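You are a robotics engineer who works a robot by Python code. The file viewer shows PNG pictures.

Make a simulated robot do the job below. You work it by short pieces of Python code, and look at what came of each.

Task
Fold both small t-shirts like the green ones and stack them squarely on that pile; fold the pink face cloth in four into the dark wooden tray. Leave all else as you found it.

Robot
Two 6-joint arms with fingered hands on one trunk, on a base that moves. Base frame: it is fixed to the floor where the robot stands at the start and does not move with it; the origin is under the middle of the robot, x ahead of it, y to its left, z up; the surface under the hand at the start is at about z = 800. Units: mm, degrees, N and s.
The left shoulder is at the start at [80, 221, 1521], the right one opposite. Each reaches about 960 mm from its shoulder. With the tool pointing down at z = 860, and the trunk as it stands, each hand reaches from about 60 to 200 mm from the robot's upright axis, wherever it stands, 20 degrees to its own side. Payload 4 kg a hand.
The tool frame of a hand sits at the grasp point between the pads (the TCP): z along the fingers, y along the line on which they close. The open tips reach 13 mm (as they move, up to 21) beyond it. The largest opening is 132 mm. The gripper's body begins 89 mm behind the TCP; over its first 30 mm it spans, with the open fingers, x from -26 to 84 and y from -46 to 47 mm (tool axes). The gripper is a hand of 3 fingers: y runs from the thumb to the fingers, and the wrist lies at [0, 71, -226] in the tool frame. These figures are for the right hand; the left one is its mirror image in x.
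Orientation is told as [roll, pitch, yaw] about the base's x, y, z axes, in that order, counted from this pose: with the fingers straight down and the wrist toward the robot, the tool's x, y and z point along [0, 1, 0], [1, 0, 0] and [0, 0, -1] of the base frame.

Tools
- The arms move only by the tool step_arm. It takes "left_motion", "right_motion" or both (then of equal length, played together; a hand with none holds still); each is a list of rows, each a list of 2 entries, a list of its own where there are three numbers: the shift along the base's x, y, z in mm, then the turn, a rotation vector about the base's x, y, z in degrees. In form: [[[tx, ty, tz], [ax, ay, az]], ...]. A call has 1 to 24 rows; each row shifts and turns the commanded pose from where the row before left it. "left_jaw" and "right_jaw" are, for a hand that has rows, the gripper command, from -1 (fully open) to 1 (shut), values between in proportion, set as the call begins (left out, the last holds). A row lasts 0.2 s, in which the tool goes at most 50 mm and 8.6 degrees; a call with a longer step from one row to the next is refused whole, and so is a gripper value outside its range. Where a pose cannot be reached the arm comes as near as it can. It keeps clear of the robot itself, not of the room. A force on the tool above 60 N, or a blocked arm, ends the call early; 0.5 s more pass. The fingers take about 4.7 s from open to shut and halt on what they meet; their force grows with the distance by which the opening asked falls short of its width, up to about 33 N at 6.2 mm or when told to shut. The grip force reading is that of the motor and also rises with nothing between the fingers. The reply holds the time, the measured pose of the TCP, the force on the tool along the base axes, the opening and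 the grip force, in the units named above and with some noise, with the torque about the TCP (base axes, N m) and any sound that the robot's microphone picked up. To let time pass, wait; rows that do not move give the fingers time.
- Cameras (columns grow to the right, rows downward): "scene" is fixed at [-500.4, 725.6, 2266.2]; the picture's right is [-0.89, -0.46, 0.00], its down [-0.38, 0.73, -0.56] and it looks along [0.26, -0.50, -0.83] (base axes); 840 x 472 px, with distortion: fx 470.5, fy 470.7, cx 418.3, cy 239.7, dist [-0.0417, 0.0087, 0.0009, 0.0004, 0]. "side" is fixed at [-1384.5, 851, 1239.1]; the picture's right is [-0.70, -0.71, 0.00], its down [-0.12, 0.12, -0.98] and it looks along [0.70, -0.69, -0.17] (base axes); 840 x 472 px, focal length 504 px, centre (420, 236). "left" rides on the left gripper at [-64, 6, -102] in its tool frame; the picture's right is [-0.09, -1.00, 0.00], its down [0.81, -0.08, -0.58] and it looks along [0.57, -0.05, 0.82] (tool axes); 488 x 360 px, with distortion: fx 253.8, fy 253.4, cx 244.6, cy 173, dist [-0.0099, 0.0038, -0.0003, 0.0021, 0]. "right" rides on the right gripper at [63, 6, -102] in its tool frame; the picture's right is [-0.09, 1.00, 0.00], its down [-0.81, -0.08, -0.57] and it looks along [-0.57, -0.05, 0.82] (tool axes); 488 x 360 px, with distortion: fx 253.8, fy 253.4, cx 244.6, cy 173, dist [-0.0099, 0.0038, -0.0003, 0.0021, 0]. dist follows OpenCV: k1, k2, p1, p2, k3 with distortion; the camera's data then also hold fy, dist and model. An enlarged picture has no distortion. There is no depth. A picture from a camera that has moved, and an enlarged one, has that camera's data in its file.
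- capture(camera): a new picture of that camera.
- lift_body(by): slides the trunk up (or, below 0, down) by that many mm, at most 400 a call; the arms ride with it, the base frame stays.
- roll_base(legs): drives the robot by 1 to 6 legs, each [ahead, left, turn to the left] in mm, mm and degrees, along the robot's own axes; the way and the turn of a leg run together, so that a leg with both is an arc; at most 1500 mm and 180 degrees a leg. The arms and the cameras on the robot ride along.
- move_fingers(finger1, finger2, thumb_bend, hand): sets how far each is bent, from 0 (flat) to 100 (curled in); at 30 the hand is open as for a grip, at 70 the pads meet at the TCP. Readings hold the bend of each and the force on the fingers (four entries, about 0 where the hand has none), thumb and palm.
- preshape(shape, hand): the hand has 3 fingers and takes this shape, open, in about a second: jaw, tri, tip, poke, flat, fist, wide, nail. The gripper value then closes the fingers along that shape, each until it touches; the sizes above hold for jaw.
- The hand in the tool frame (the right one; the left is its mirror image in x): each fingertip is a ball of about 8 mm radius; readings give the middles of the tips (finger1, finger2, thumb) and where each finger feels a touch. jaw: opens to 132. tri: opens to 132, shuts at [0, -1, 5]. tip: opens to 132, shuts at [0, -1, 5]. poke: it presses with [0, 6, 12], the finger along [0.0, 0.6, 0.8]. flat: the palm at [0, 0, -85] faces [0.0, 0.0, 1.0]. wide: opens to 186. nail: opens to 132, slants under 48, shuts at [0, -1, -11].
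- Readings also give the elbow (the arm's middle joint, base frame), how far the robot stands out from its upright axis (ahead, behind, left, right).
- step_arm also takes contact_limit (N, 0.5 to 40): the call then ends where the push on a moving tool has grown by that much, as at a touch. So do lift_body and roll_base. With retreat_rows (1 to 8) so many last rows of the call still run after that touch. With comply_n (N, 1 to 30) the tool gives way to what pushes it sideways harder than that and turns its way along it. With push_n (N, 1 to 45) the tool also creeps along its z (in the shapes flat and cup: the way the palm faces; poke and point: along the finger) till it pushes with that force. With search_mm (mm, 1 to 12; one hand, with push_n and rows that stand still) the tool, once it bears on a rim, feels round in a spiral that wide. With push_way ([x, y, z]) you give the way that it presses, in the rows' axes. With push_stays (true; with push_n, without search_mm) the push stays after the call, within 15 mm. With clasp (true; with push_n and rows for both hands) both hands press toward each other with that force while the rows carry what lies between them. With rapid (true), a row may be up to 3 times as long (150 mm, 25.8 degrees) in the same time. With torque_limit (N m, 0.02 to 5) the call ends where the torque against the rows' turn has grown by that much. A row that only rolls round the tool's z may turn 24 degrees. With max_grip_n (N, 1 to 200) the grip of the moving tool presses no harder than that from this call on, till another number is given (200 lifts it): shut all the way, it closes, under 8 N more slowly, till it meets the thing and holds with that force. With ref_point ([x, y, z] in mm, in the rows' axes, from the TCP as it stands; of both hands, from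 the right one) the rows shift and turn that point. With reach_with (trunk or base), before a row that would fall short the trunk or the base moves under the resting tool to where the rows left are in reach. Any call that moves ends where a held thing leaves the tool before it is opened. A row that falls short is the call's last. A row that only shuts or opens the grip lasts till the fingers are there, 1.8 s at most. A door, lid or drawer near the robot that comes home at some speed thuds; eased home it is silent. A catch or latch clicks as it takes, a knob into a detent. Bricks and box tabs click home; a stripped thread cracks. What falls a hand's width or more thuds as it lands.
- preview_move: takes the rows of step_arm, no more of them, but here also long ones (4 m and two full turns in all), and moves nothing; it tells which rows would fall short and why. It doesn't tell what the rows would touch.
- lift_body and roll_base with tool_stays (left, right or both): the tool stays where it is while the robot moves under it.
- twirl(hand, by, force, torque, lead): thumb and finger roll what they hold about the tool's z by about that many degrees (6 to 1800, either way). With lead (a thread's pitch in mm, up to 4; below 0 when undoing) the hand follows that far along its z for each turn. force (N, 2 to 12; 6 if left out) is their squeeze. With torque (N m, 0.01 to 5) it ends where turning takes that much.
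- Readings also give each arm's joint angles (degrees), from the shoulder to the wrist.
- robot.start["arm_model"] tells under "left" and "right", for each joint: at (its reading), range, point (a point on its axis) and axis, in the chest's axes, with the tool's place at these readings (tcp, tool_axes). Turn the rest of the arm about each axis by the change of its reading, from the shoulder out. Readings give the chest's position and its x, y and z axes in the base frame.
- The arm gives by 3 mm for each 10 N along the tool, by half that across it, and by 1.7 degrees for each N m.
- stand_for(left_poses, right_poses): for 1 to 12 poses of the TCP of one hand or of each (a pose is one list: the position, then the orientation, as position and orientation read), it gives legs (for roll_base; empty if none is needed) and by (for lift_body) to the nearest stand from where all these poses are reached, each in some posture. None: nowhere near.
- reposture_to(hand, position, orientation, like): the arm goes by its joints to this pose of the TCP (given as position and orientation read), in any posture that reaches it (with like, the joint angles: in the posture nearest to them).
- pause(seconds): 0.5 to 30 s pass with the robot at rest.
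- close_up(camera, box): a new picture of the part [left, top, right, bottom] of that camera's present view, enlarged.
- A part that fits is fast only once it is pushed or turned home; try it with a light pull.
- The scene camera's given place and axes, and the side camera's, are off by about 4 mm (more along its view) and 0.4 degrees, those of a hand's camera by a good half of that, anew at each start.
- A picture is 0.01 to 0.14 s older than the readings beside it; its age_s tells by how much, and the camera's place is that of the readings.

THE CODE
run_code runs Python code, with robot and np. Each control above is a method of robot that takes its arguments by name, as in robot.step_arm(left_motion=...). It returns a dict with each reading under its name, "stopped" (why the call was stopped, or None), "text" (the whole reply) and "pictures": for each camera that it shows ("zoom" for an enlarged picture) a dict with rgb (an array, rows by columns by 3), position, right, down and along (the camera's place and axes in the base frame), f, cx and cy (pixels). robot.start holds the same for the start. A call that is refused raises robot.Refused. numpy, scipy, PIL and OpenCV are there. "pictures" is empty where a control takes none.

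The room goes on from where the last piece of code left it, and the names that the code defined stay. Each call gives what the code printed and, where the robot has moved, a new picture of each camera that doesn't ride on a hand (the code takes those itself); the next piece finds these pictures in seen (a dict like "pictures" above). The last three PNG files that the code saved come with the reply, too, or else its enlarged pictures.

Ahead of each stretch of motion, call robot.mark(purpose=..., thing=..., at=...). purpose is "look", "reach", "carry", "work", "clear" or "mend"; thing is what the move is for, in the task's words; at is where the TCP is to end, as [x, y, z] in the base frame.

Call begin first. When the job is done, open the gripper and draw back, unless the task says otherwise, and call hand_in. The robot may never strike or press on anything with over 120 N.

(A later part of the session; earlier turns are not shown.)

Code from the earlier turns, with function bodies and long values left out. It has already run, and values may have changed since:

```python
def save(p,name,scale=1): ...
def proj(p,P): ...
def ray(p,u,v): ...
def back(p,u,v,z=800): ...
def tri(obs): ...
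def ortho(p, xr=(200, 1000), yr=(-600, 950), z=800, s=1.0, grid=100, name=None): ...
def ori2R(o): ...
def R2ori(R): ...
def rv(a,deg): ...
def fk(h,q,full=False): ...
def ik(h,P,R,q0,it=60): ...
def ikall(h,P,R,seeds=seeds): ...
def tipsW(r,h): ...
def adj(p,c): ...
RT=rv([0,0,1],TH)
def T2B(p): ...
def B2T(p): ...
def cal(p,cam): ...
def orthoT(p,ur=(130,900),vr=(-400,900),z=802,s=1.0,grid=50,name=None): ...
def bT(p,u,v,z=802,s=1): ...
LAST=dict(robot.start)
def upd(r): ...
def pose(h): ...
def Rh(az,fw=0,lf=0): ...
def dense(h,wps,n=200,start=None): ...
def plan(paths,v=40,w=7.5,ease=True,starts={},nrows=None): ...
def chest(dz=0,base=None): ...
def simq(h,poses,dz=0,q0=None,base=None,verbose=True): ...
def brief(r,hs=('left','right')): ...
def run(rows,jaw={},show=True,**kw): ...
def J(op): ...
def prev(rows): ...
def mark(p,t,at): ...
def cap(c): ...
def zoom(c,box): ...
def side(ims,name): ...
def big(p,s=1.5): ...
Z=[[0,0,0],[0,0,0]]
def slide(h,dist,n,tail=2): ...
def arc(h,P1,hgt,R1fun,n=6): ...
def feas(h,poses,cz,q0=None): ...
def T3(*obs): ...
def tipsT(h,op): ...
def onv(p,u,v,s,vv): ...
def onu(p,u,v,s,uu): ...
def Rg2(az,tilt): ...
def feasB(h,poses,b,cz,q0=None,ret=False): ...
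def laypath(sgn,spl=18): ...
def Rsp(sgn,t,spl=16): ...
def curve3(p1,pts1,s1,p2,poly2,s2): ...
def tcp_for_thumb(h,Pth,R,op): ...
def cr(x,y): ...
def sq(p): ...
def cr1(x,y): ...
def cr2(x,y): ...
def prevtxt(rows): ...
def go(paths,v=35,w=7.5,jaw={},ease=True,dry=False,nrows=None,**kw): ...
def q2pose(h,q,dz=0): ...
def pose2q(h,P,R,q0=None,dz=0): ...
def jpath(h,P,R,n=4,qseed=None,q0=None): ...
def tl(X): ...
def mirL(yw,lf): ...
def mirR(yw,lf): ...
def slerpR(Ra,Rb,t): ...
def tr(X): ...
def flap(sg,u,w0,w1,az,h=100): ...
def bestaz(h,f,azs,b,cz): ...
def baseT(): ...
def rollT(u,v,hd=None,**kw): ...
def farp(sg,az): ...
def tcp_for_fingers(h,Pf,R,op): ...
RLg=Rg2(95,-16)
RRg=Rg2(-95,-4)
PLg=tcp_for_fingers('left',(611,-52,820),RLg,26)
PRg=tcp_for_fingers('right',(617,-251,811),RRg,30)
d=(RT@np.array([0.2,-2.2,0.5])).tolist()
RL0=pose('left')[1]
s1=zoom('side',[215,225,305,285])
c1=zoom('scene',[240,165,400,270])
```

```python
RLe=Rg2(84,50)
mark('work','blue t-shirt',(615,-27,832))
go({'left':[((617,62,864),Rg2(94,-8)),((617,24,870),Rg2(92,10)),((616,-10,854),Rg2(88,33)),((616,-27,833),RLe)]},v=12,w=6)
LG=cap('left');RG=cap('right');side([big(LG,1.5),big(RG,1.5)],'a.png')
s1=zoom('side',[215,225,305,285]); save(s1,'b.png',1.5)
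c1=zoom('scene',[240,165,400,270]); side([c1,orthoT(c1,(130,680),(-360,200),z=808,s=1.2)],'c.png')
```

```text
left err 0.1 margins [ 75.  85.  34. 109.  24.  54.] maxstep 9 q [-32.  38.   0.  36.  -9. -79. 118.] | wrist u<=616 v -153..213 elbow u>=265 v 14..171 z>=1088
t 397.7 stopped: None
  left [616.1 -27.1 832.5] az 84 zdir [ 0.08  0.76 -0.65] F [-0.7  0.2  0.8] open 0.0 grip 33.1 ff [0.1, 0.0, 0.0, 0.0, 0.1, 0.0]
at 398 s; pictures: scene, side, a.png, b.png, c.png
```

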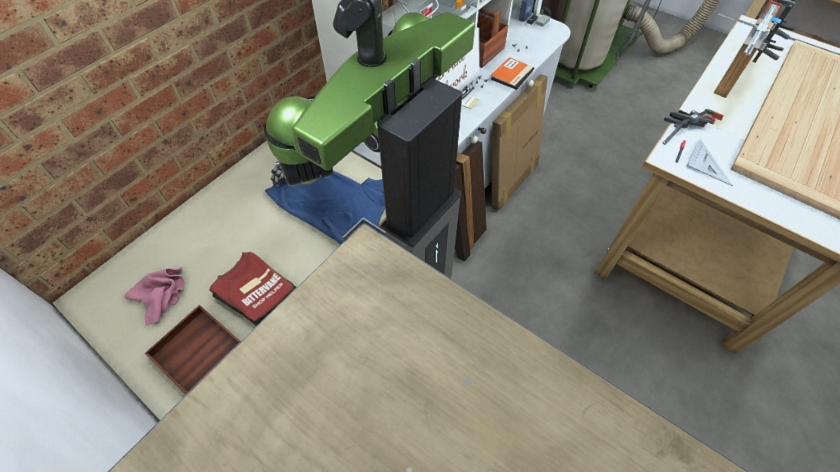

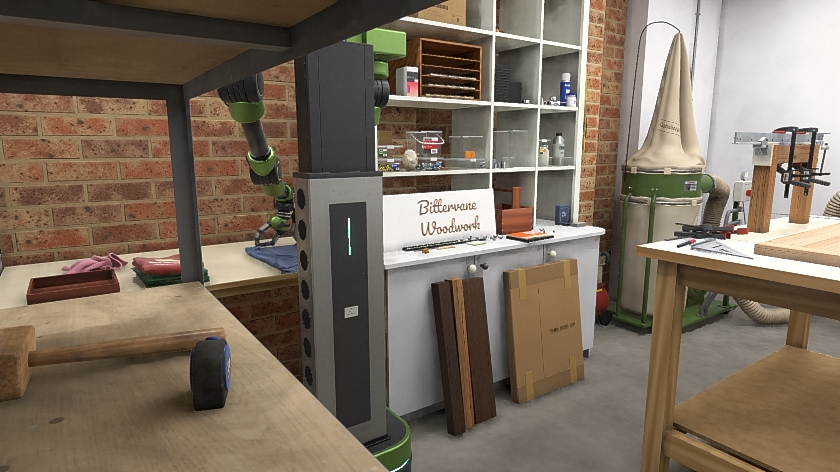

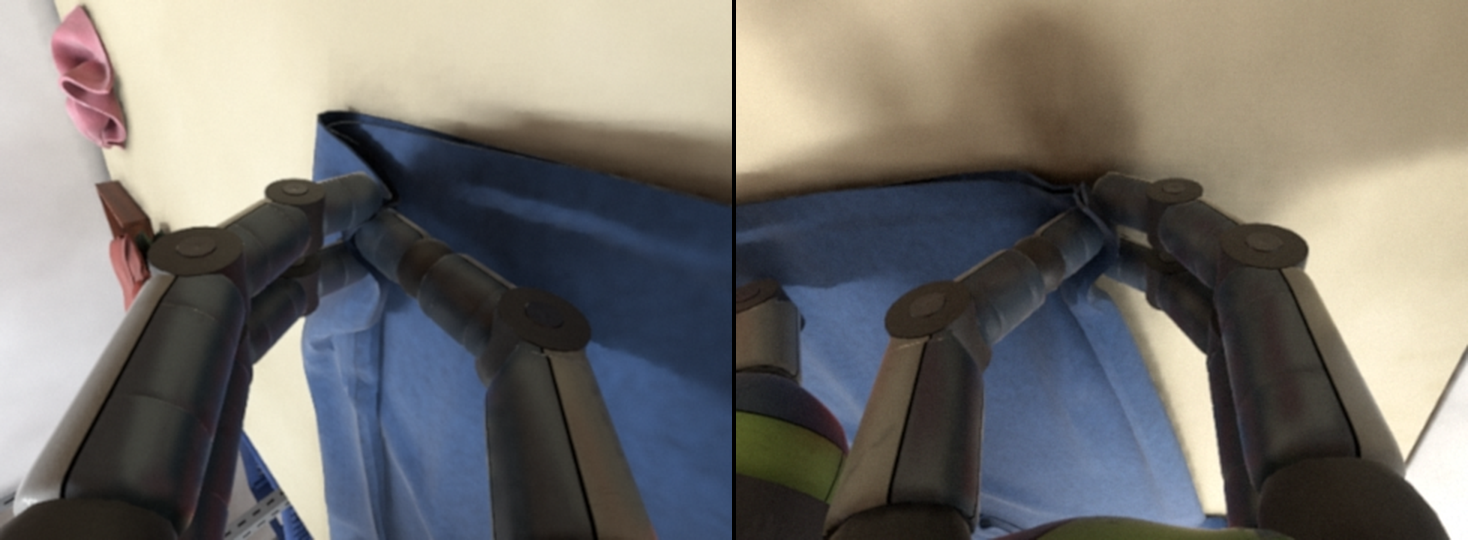

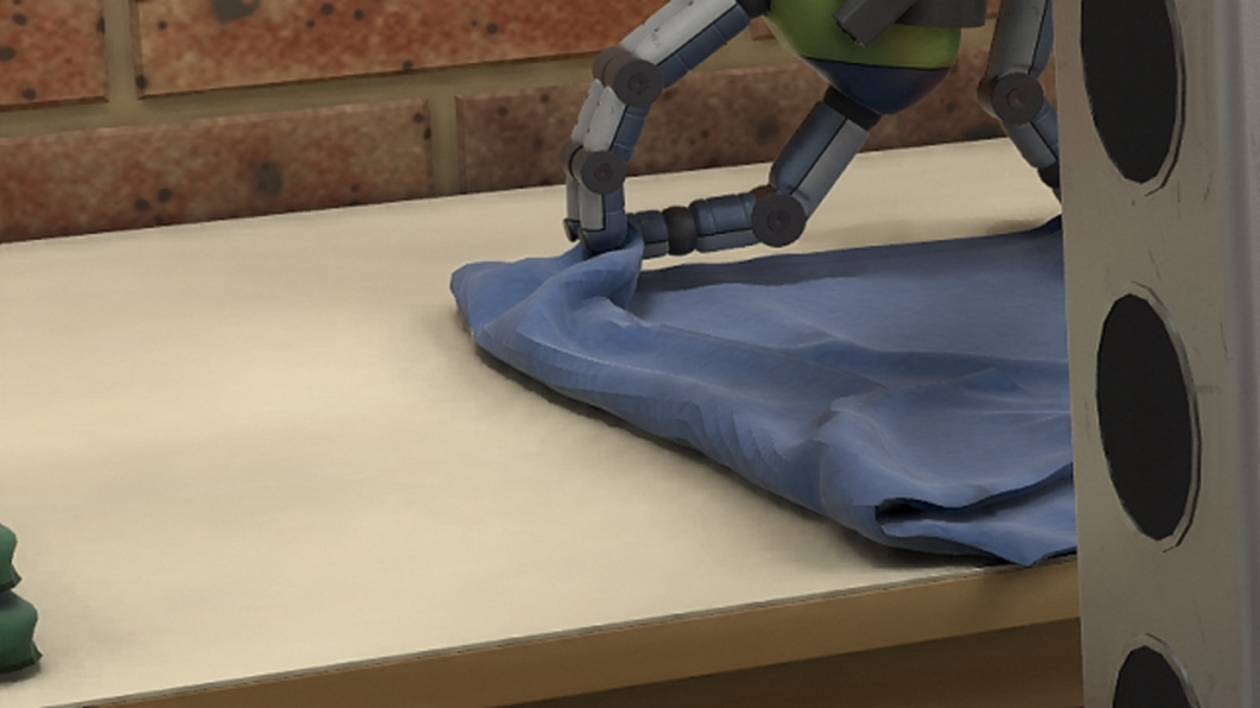

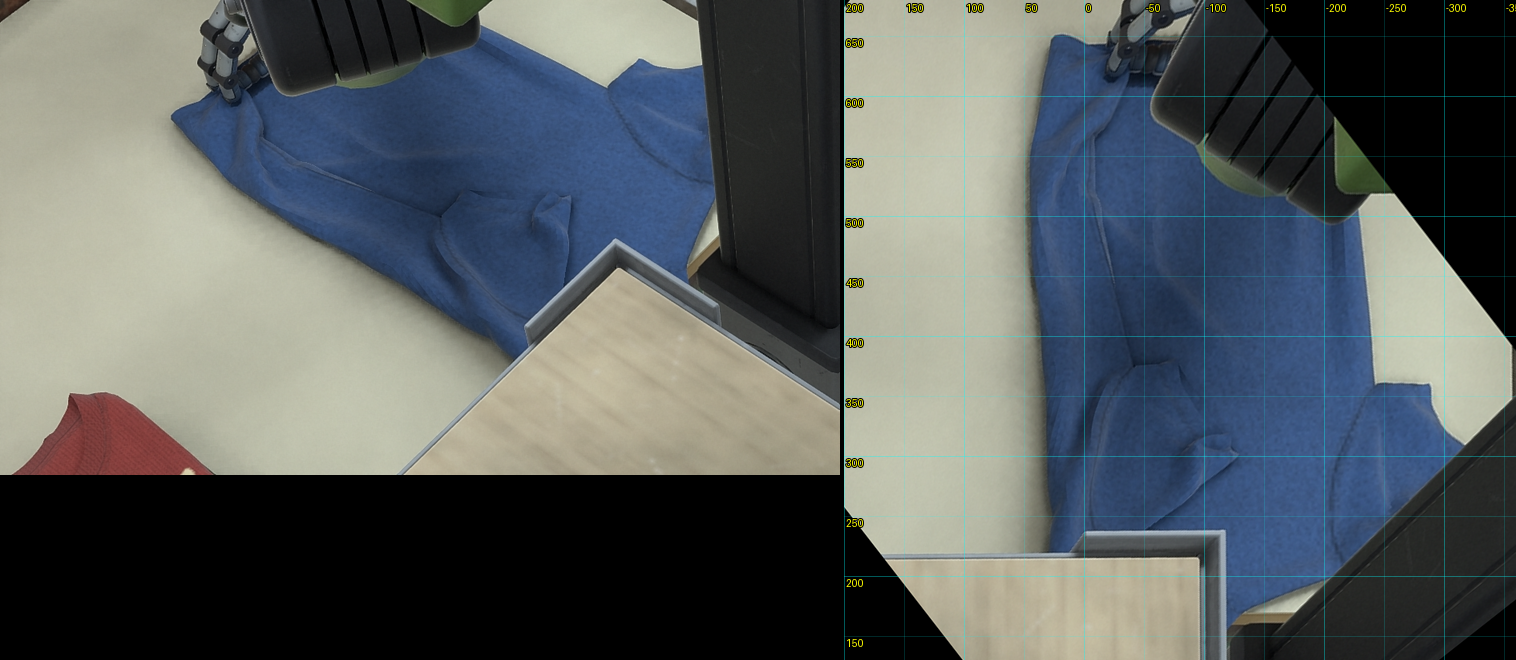

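```python
mark('clear','blue t-shirt',(600,-52,885))
up=[[0,0,1.5],[0,0,0]]
run({'left':[up]*4+[Z]*4},jaw={'left':J(20)})
b=tuple(baseT());cz=LAST['chest position'][2]
for az,lf in ((178,0),(160,0),(130,0),(90,0),(-160,0),(-178,-32)):
    o=[]
    for P in ((312,-105,826),(268,-108,830)):
        m,i=feasB('left',[(P,Rh(az,0,lf))],b,cz,ret=True);o.append(None if m is None else (round(m),i[0].astype(int).tolist()))
    print(az,lf,o)
for az,lf in ((-178,-32),(-160,-32),(-140,-30),(-120,-20)):
    m,i=feasB('left',[((275,-308,820),Rh(az,0,lf))],b,cz+40,ret=True);print(az,lf,None if m is None else (round(m),i[0].astype(int).tolist(),i[1]))
```

```text
t 399.4 stopped: None
  left [616.5 -27.4 837.9] az 84 zdir [ 0.08  0.76 -0.65] F [-1.2 -0.3  0.8] open 20.6 grip 0.1 ff [0.0, 0.1, 0.0, 0.0, 0.1, 0.0]
178 0 [(30, [-63, -15, 0, 110, -35, -76, -116]), (28, [-72, -17, 0, 112, -37, -82, -109])]
160 0 [(28, [-60, -18, 0, 112, -27, -65, -134]), (25, [-69, -20, 0, 115, -31, -69, -126])]
130 0 [None, (7, [-62, -23, 0, 117, -9, -55, -165])]
90 0 [(28, [-43, -17, 0, 112, 31, -68, 128]), (25, [-51, -21, 0, 115, 27, -64, 135])]
-160 0 [(24, [-65, -11, 0, 107, -40, -91, -98]), (19, [-73, -13, 0, 109, -40, -96, -92])]
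-178 -32 [(26, [-47, -29, 0, 114, -19, -40, -109]), (23, [-59, -33, 0, 117, -31, -44, -92])]
-178 -32 (32, [-75, -3, 0, 85, -41, -52, -74], array([ 118.,  133., 1094.]))
-160 -32 (32, [-75, 0, 0, 85, -36, -64, -64], array([ 123.,  117., 1096.]))
-140 -30 (33, [-74, 4, 0, 82, -28, -78, -53], array([ 130.,   92., 1099.]))
-120 -20 (19, [-74, 13, 0, 74, -22, -96, -43], array([ 146.,   37., 1113.]))
at 399 s; pictures: scene, side
```

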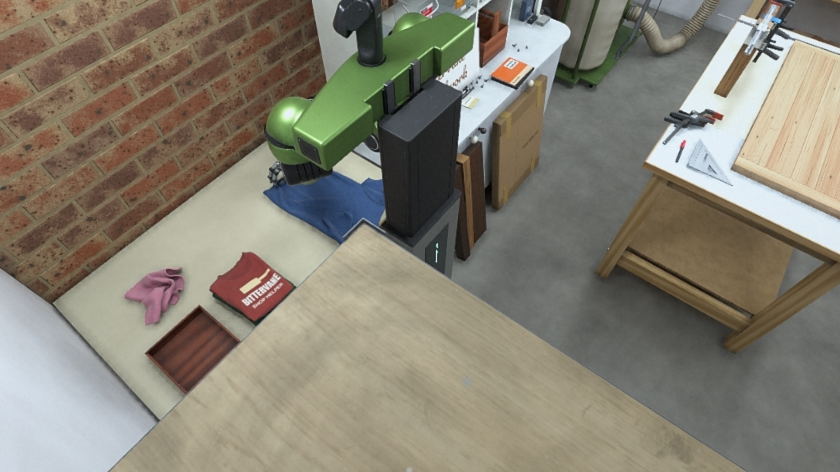

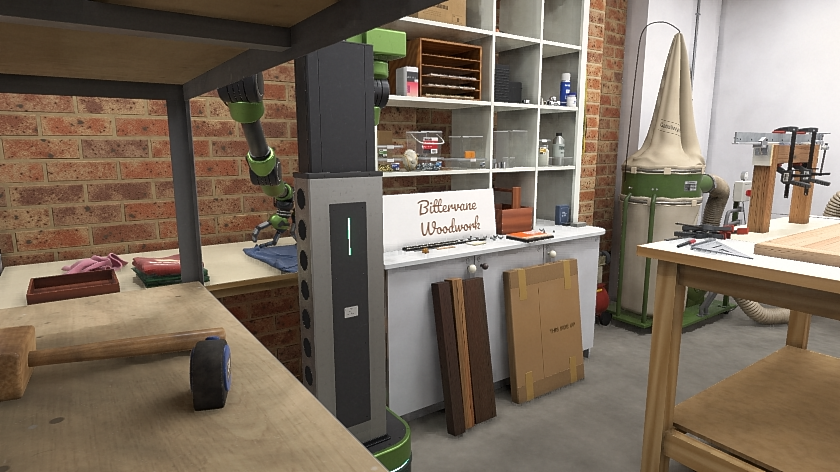

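```python
RLs=Rh(-165,0,-18)
Pw=np.array([606,-46,850.]);Rw=Rg2(84,42);Pw2=np.array([575,-45,895.]);Rw2=Rg2(75,35)
q0=pose2q('left',Pw2,Rw2)[0]
wl=jpath('left',(305,-98,868),RLs,5,qseed=[-55,-20,0,112,-30,-60,-95],q0=q0)
print([w[0].round() for w in wl])
pts=[(530,-50,905),(470,-60,908),(410,-75,905),(350,-90,890),(305,-98,868)]
wl=[(np.array(p,float),R) for p,(_,R) in zip(pts,wl)]
mark('reach','blue t-shirt',(305,-105,826))
go({'left':[(Pw,Rw),(Pw2,Rw2)]+wl},v=30,w=8.2,dry=True)
```

```text
jpath left [-31.  22.   0.  78.   5. -99. 106.] -> [ -57.  -23.    0.  122.  -30.  -74. -100.] err 0.1
[array([589., -85., 886.]), array([ 555., -145.,  890.]), array([ 471., -185.,  888.]), array([ 372., -169.,  875.]), array([305., -98., 868.])]
left err 0.4 margins [ 50.  41.  23. 134.  14.  56.] maxstep 16 q [ -57.  -23.    0.  122.  -30.  -74. -100.] | wrist u<=599 v -151..8 elbow u>=14 v 21..241 z>=1053
ok 33 rows
at 399 s; pictures: scene, side
```

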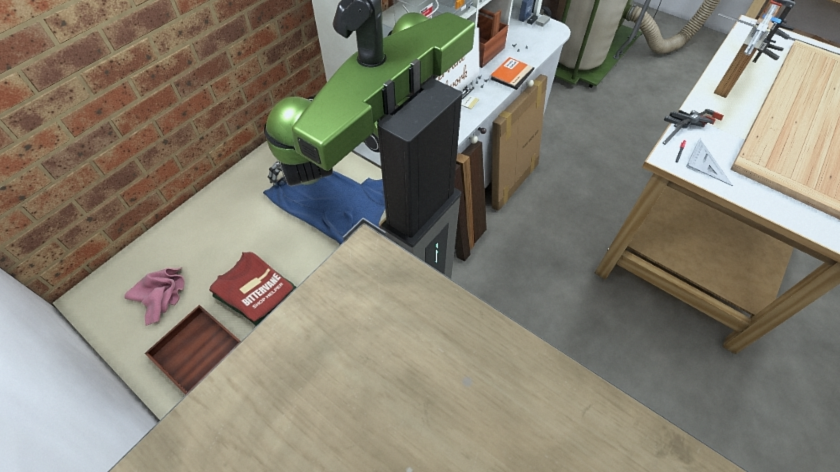

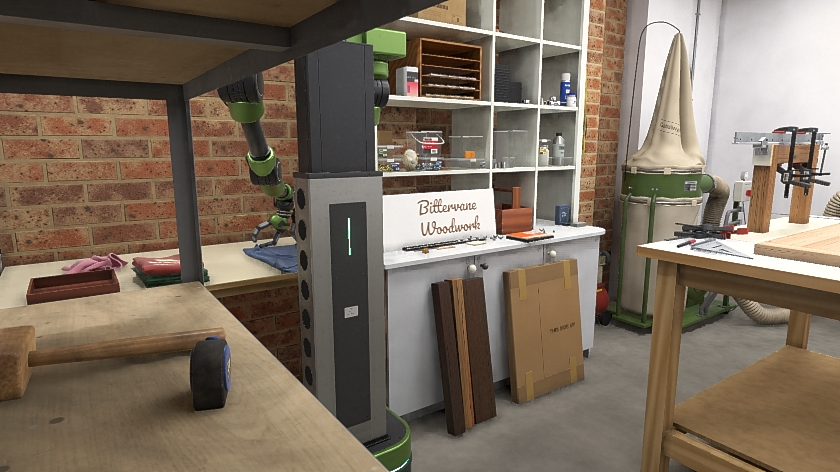

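```python
rows,poses=plan({'left':[(Pw,Rw),(Pw2,Rw2)]+wl},v=30,w=8.2)
run({'left':rows['left'][:5]},show=False)
c0=zoom('scene',[250,165,400,265]); s0=zoom('side',[215,225,305,285])
run({'left':rows['left'][5:]},jaw={'left':J(40)})
LG=cap('left');LGz=zoom('left',[120,40,370,230]);side([big(LG,1.6),big(LGz,1.6)],'a.png')
s1=zoom('side',[215,225,305,285]); side([s0,s1],'b.png')
c1=zoom('scene',[250,165,400,265]); side([orthoT(c0,(130,680),(-360,120),z=808,s=1.3),orthoT(c1,(130,680),(-360,120),z=808,s=1.3)],'c.png')
```

```text
t 407.9 stopped: None
  left [304.7 -97.8 868.9] az -166 zdir [-0.   -0.31 -0.95] F [-1.3  0.3 -1.5] open 39.9 grip 0.1 ff [0.0, 0.0, 0.1, 0.1, 0.0, 0.1]
at 408 s; pictures: scene, side, a.png, b.png, c.png
```

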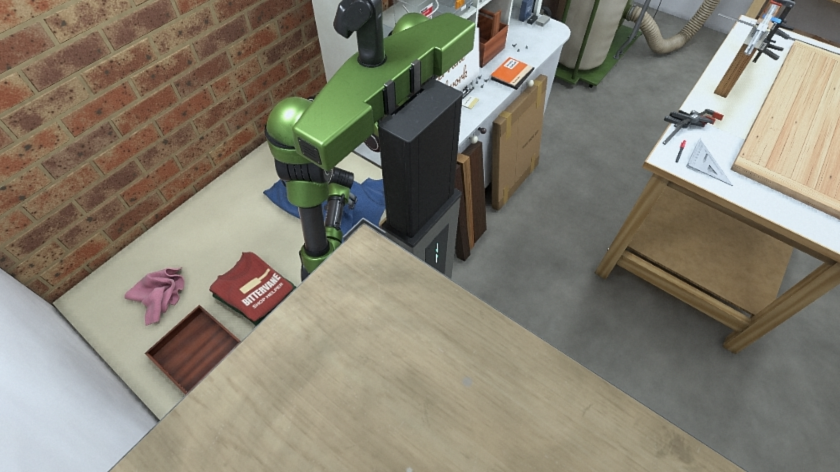

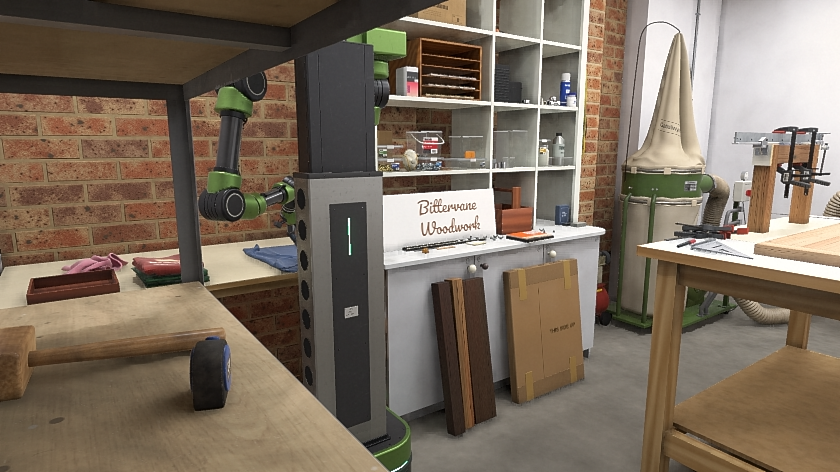

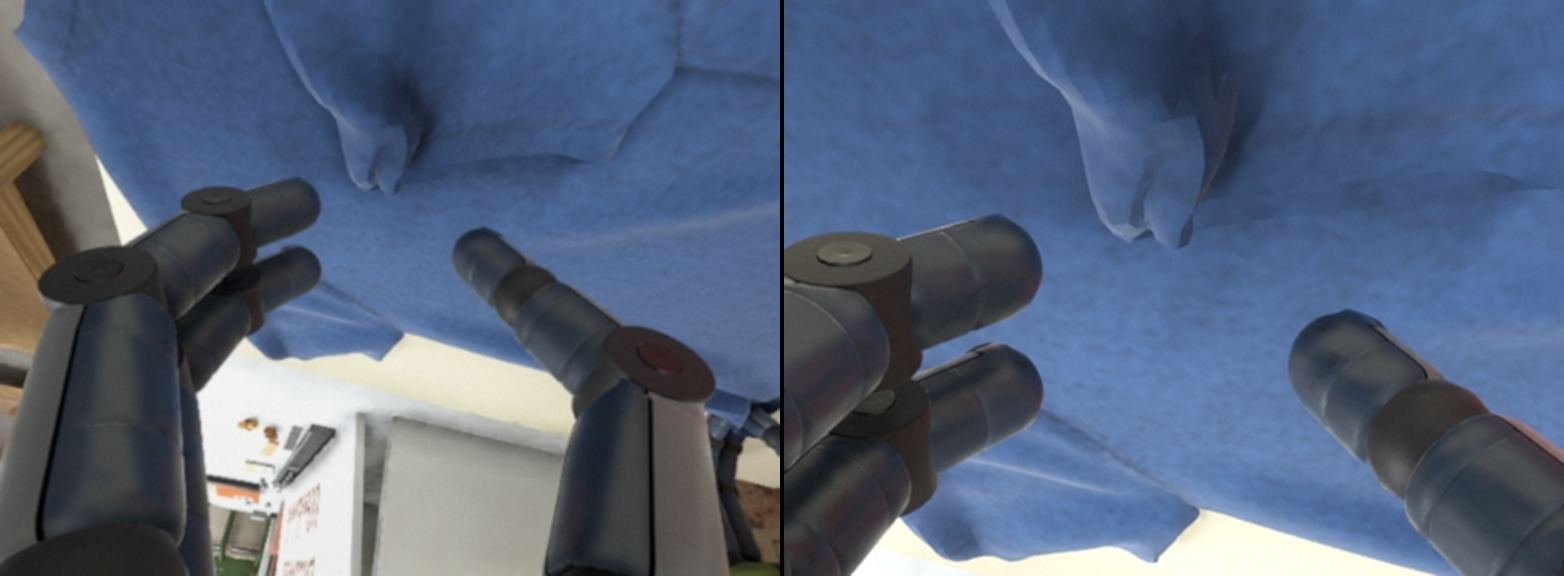

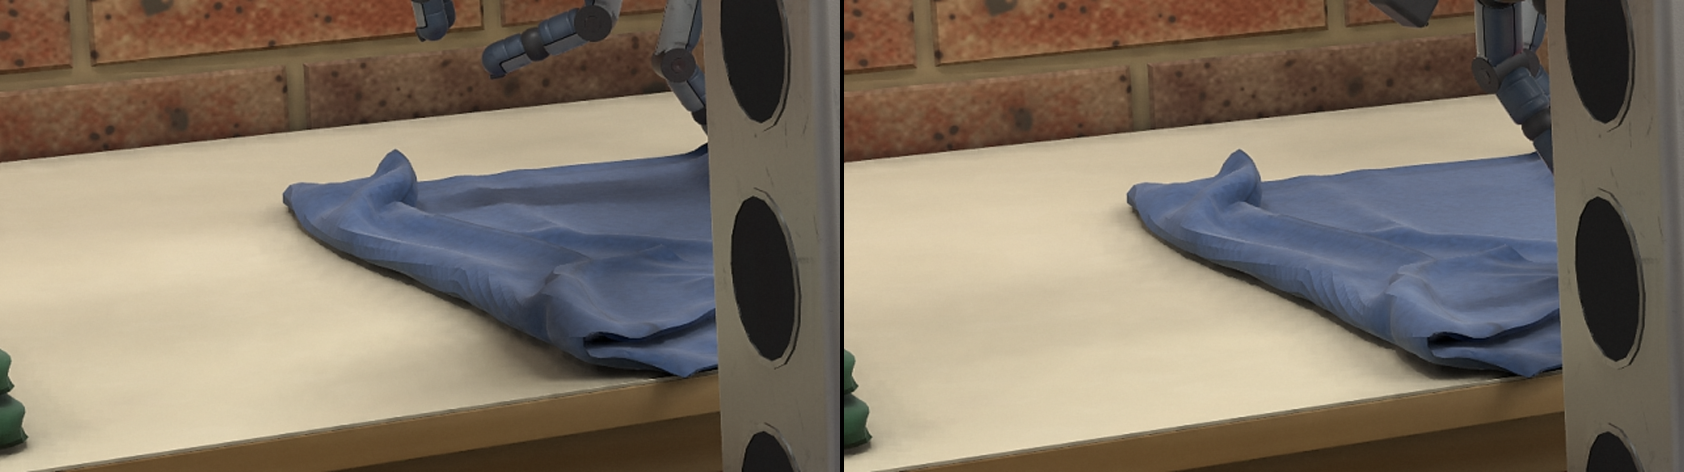

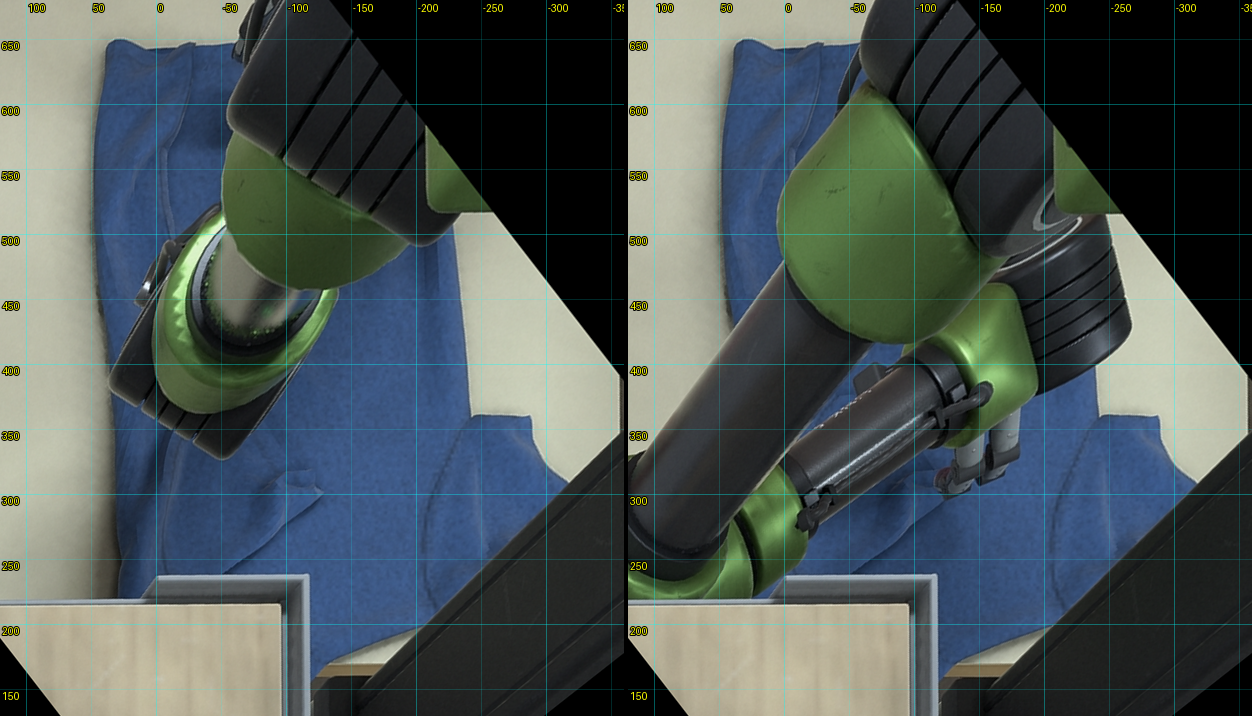

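```python
def pix(p,P): 
    x=proj(p,T2B(np.array(P,float)));return (x[0],x[1],1)
o=pix(c0,(301,-128,808));print(T3((LGz,1180-784,245,1.6),(c0,*o)),T3((LGz,1135-784,240,1.6),(c0,*o)))
o=pix(c0,(316,-108,808));print(T3((LGz,1190-784,120,1.6),(c0,*o)))
print(bT(LG,680,68,806,1.6),bT(LG,610,160,806,1.6),bT(LG,265,0,812,1.6),bT(LG,335,115,812,1.6))
orthoT(LG,(150,450),(-360,20),z=806,s=2.5,name='a.png')
z=zoom('left',[145,180,275,240]);save(z,'b.png',2)
```

```text
(array([ 311.3, -136.6,  793. ]), [[-0.3, -2.4], [-0.1, -1.1]]) (array([ 298.6, -125.8,  811.4]), [[0.1, 1.0], [-0.2, 0.5]])
(array([299.2, -89.6, 828.8]), [[-4.5, 25.9], [-3.4, 8.1]])
[375.5 -40.4 806. ] [380.5 -76.1 806. ] [247.3 -68.1 812. ] [275.8 -96.4 812. ]
at 408 s; pictures: a.png, b.png
```

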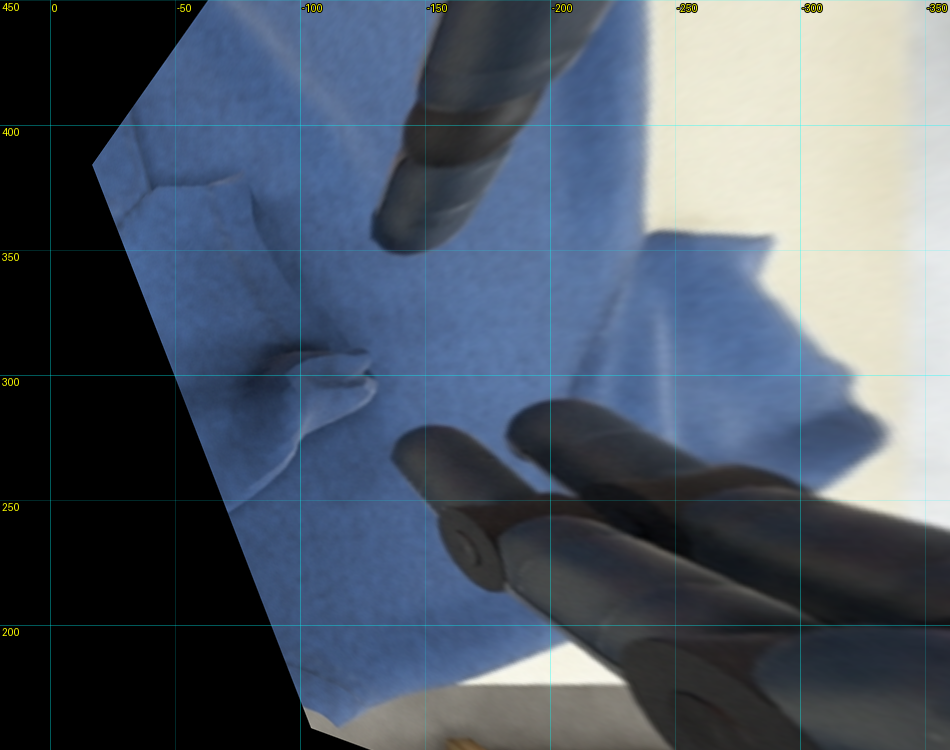

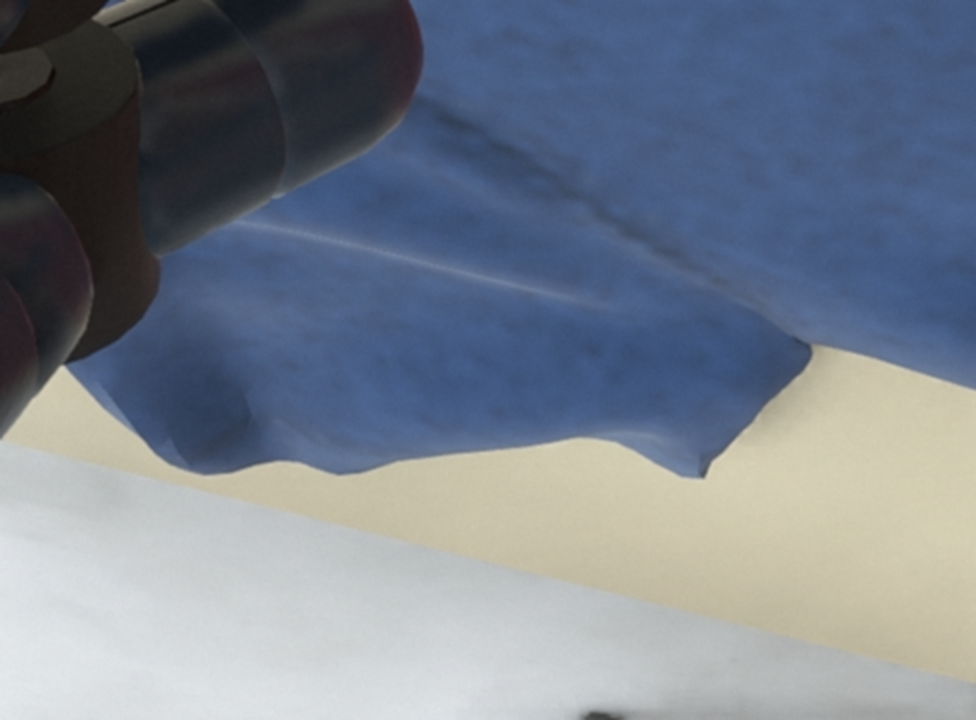

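```python
RLs2=Rh(-170,0,-14)
Pg=np.array([293,-104,821.5]);print((tipsT('left',40)@RLs2.T+Pg).round(1))
go({'left':[(Pg+[2,1,18],RLs2),(Pg,RLs2)]},v=14)
mark('work','blue t-shirt',(254,-114,828))
run({'left':[Z]},jaw={'left':1})
a=cap('left')
go({'left':[((282,-108,834),RLs2),((254,-115,830),RLs2)]},v=10)
LG=cap('left');side([big(a,1.5),big(LG,1.5)],'a.png')
s1=zoom('side',[215,225,305,285]); save(s1,'b.png',1.3)
c1=zoom('scene',[250,165,400,265]); side([orthoT(LG,(130,680),(-360,120),z=808,s=1.3),orthoT(c1,(130,680),(-360,120),z=808,s=1.3)],'c.png')
```

```text
[[ 268.  -121.3  820.8]
 [ 263.8  -98.4  815. ]
 [ 321.6 -100.1  816.5]]
left err 0.3 margins [ 46.  44.  26. 131.  41.  71.] maxstep 2 q [-61. -21.   0. 114. -33. -70. -98.] | wrist u<=234 v -61..-48 elbow u>=49 v 239..241 z>=1067
t 409.3 stopped: None
  left [ 292.6 -104.3  821.8] az -170 zdir [-0.   -0.24 -0.97] F [-1.   0.4 -1.8] open 39.9 grip 0.1 ff [0.1, 0.0, 0.1, 0.0, 0.0, 0.0]
t 411.9 stopped: None
  left [ 292.6 -104.3  821.7] az -170 zdir [-0.   -0.24 -0.97] F [-1.   0.5 -1.6] open 0.0 grip 33.1 ff [0.1, 0.0, 0.0, 0.0, 0.1, 0.0]
left err 0.3 margins [ 36.  44.  31. 128.  38.  74.] maxstep 2 q [-71. -22.   0. 116. -36. -77. -91.] | wrist u<=220 v -72..-62 elbow u>=59 v 240..252 z>=1067
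t 413.8 stopped: None
  left [ 253.6 -114.7  829.6] az -170 zdir [-0.   -0.24 -0.97] F [-0.6  0.2 -1.6] open 0.0 grip 33.4 ff [0.0, 0.0, 0.1, 0.1, 0.1, 0.0]
at 414 s; pictures: scene, side, a.png, b.png, c.png
```

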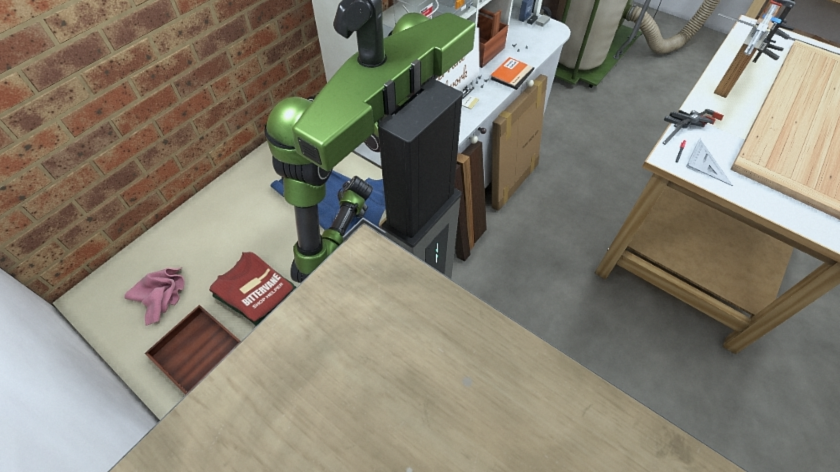

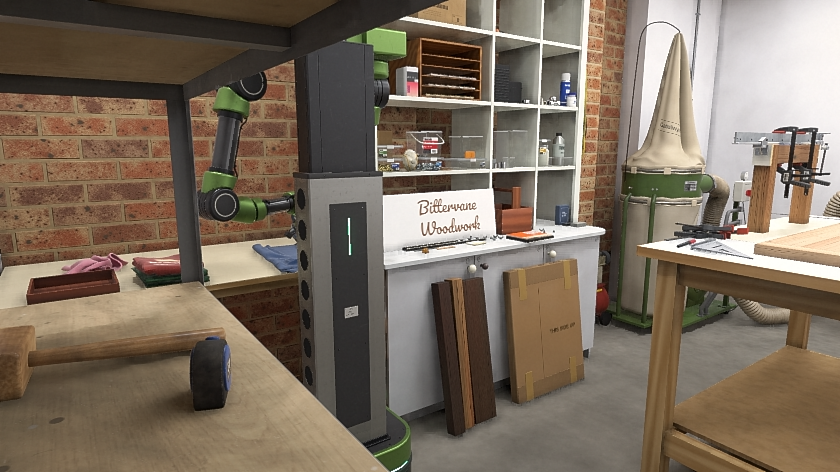

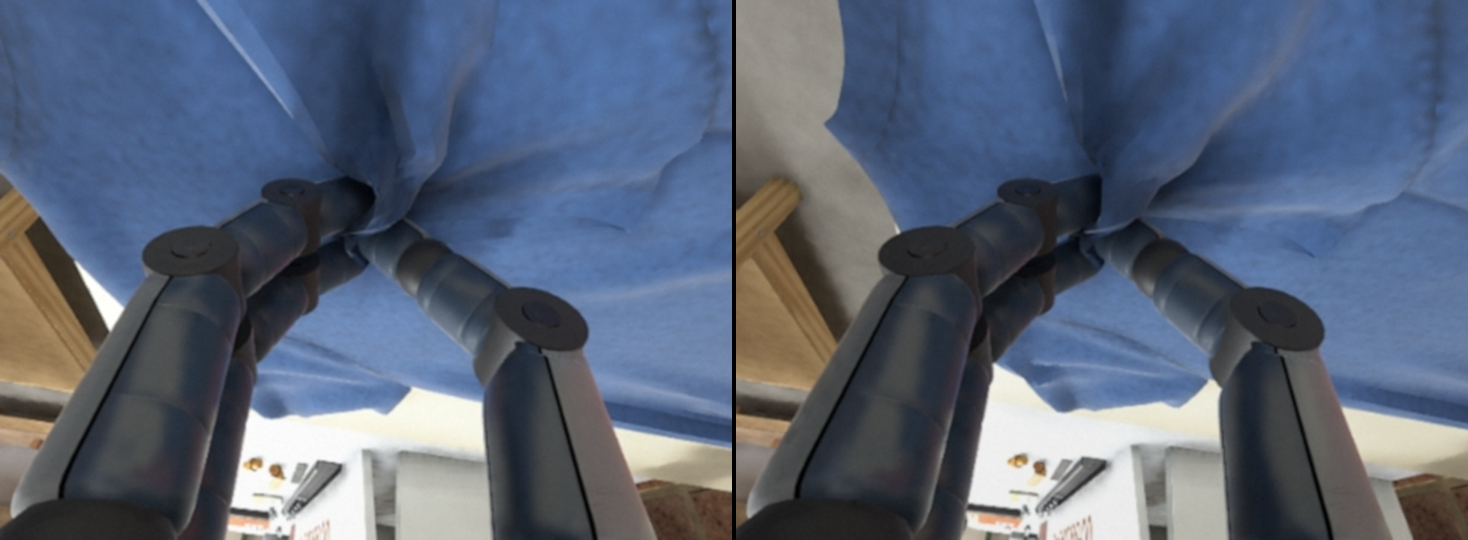

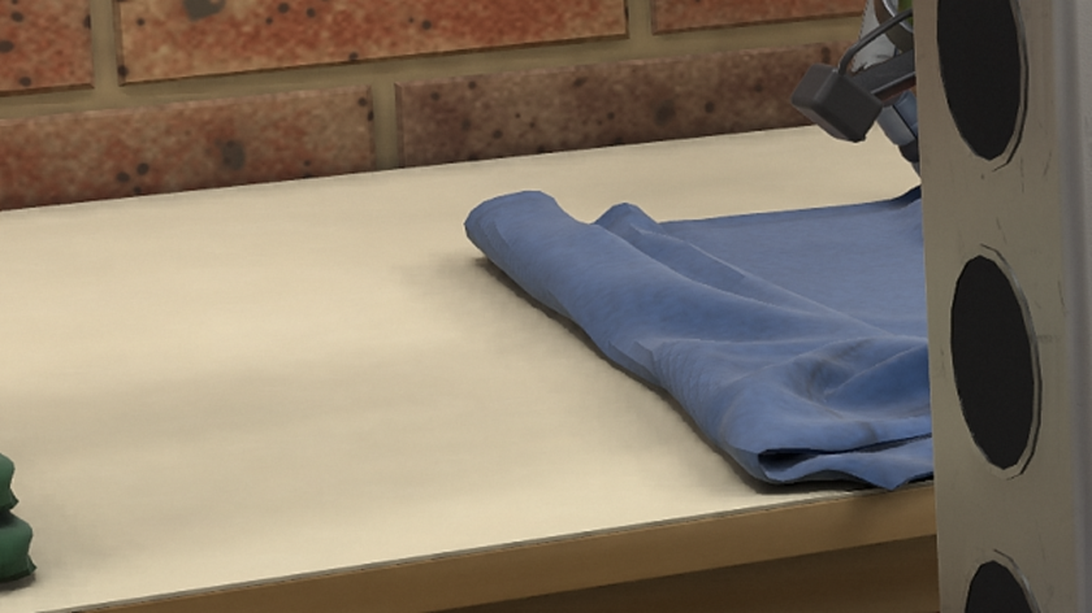

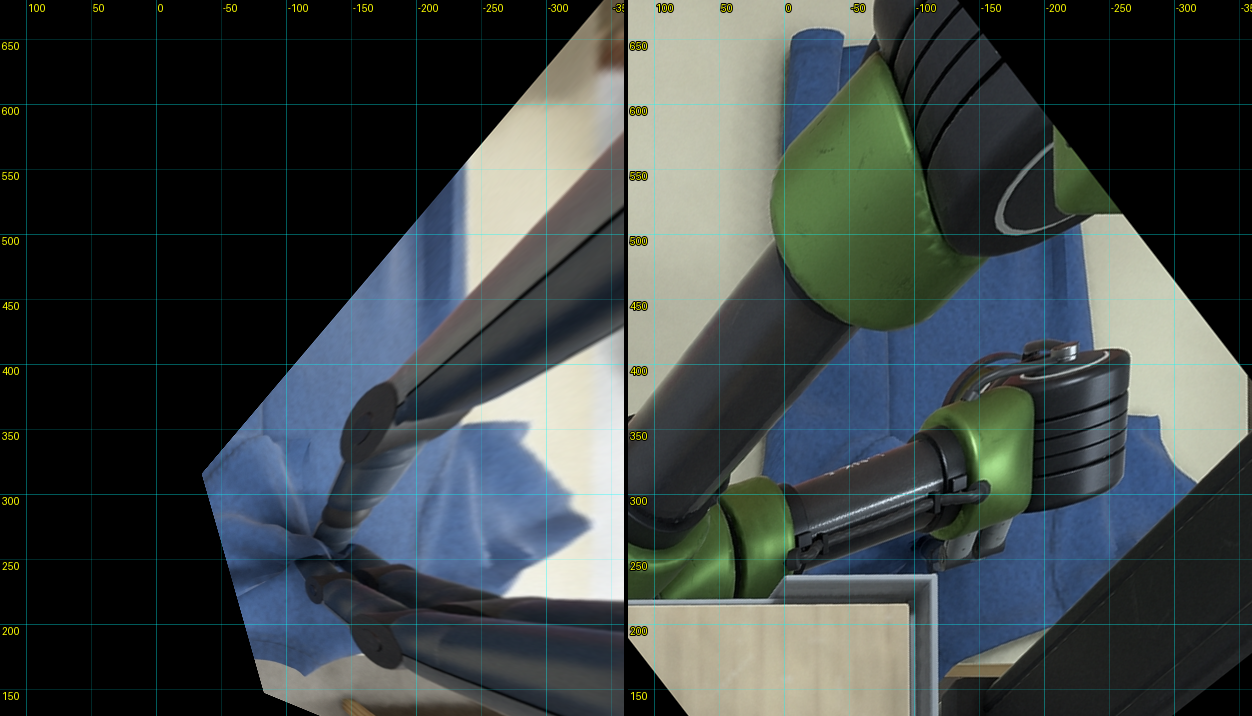

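```python
mark('mend','blue t-shirt',(620,-60,875))
go({'right':[((622,-217,817),RRg)]},v=5)
run({'right':[Z]},jaw={'right':J(26)})
RRv=Rh(-92)
go({'right':[((622,-218,850),RRg),((620,-150,880),RRv),((618,-55,878),RRv)]},v=30)
RG=cap('right');RGz=zoom('right',[120,20,340,200]);side([big(RG,1.6),big(RGz,1.6)],'a.png')
s1=zoom('side',[240,228,295,265]); save(s1,'b.png')
orthoT(RG,(300,680),(-300,100),z=808,s=2,name='c.png')
```

```text
right err 0.1 margins [106.  87.  64. 120.  30.  82.] maxstep 2 q [  1.  21.   0.  66.  44. -85.  90.] | wrist u<=614 v -302..-302 elbow u>=275 v -294..-294 z>=1093
t 414.7 stopped: None
  right [ 622.6 -217.1  817.2] az -95 zdir [ 0.01  0.08 -1.  ] F [-0.6  0.4  0.5] open 0.0 grip 32.8 ff [0.0, 0.0, 0.1, 0.1, 0.1, 0.0]
t 415.8 stopped: None
  right [ 622.7 -217.   817.2] az -95 zdir [ 0.01  0.08 -1.  ] F [-0.7  0.6  0.4] open 26.6 grip 0.0 ff [0.0, 0.0, 0.0, 0.1, 0.0, 0.0]
right err 0.3 margins [ 89.  86.  67. 120.  24.  63.] maxstep 4 q [-18.  25.   0.  71.  38. -82. 109.] | wrist u<=617 v -304..-125 elbow u>=271 v -295..-231 z>=1091
t 418.6 stopped: None
  right [617.2 -55.1 877.9] az -92 zdir [ 0. -0. -1.] F [ 0.1 -0.6  0.3] open 26.2 grip 0.0 ff [0.2, 0.0, 0.0, 0.1, 0.0, 0.0]
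at 419 s; pictures: scene, side, a.png, b.png, c.png
```

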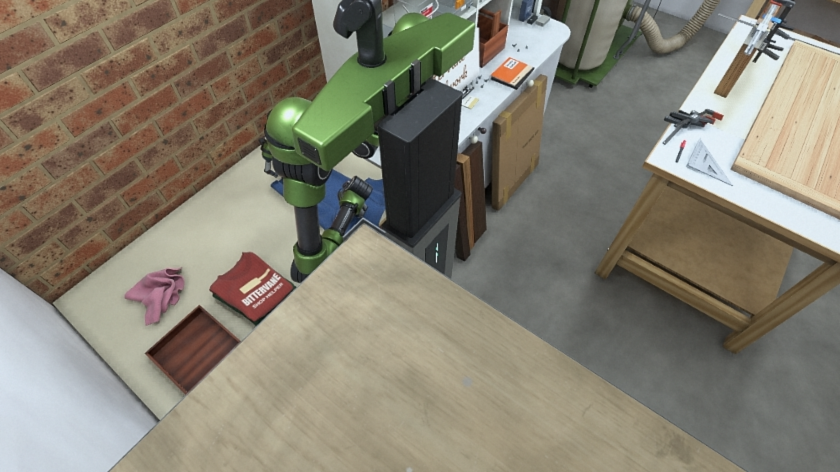

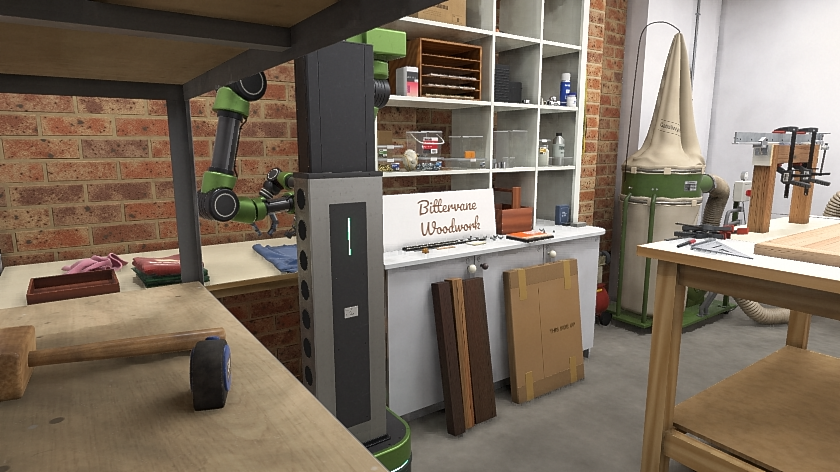

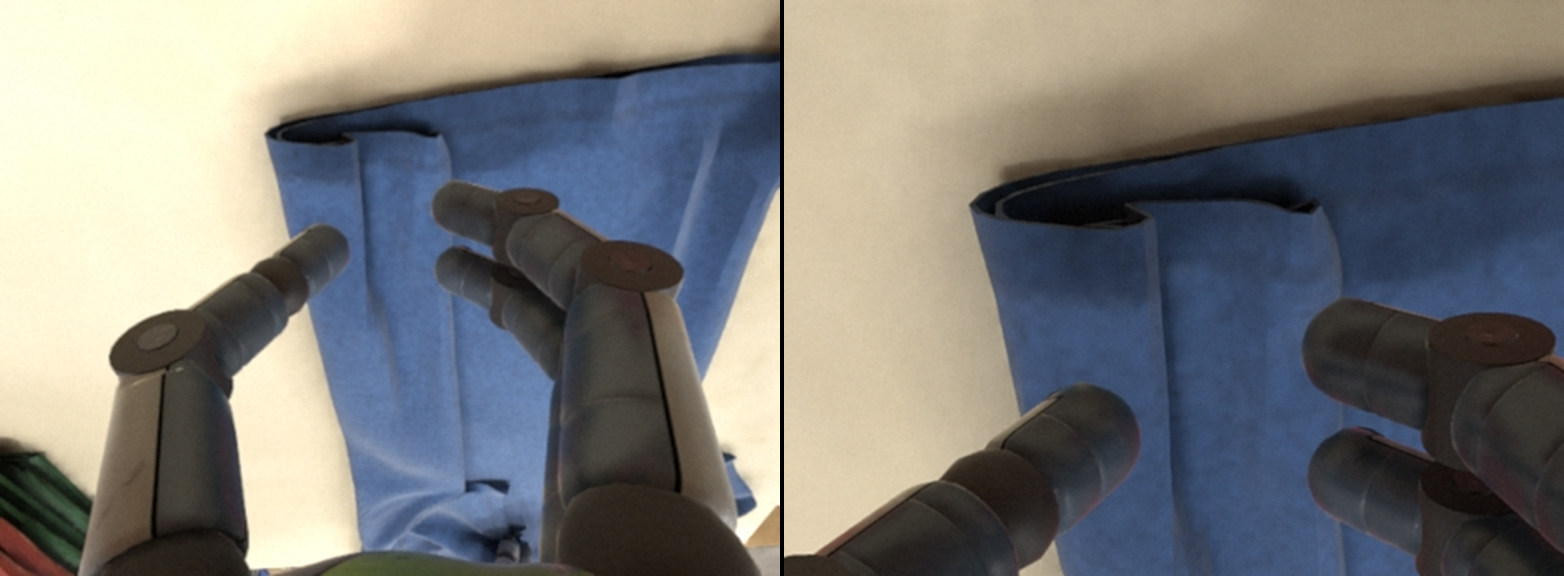

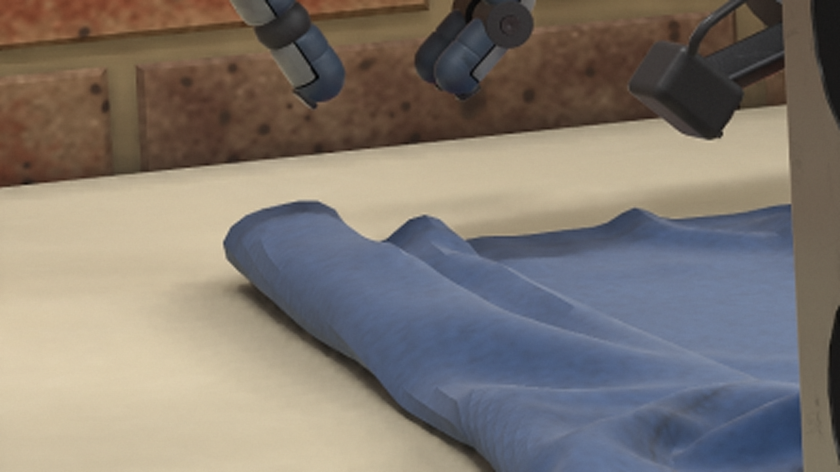

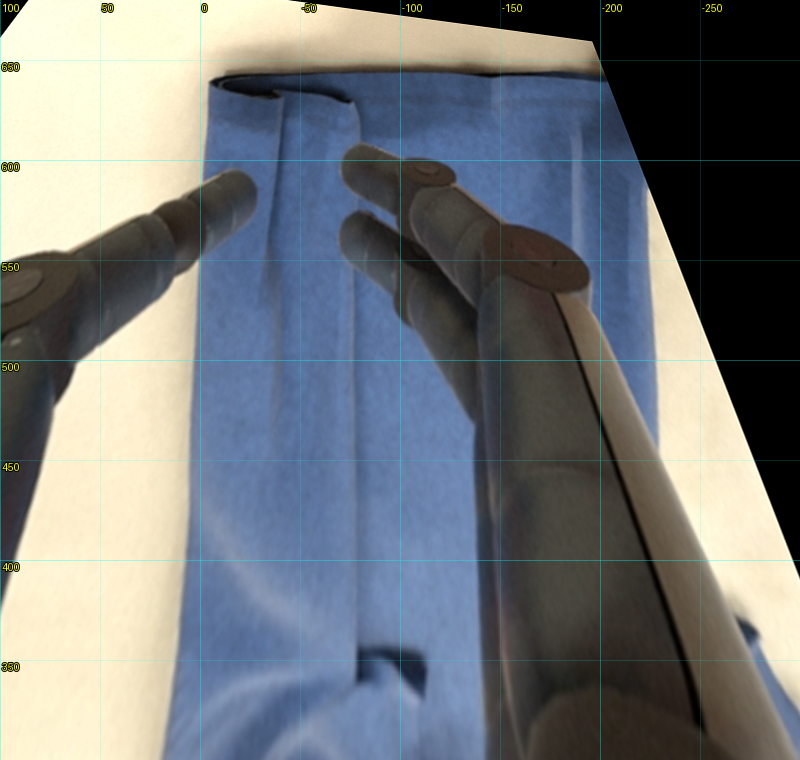

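```python
X,e=T3((RGz,1318-784,205,1.6),(s1,427,216,1));print('corner',X,e)
print('pleat',T3((RGz,1155-784,220,1.6),(s1,335,208,1)),'crease',T3((RGz,972-784,208,1.6),(s1,224,243,1)))
RRg2=Rg2(-92,-16)
Pg=tcp_for_fingers('right',(620,X[1]-13,814.5),RRg2,26);print(Pg,(tipsT('right',26)@RRg2.T+Pg).round(1))
go({'right':[(Pg+[0,-3,18],RRg2),(Pg,RRg2)]},v=14)
a=cap('right');b_=zoom('side',[240,228,295,265])
side([big(a,1.3),b_],'a.png')
```

```text
corner [633.3 -72.3 818. ] [[-9.6, -1.8], [8.9, -1.5]]
pleat (array([635.8, -41.5, 823.2]), [[-7.8, -1.2], [7.2, 0.2]]) crease (array([640.3,  -4.7, 814.2]), [[-6.5, -0.7], [5.9, 1.5]])
[620.6405887  -66.95593979 824.8607481 ] [[632.  -85.7 814.5]
 [608.  -84.9 814.5]
 [621.4 -44.7 827.2]]
right err 0.3 margins [ 90.  88.  58. 107.  34.  64.] maxstep 5 q [-10.  23.   0.  60.  57. -76.  91.] | wrist u<=616 v -199..-138 elbow u>=281 v -258..-236 z>=1098
t 420.4 stopped: None
  right [620.9 -67.7 824.5] az -92 zdir [ 0.01  0.27 -0.96] F [ 0.3 -0.5  0.2] open 26.2 grip 0.0 ff [0.0, 0.0, 0.1, 0.0, 0.0, 0.1]
at 420 s; pictures: scene, side, a.png
```

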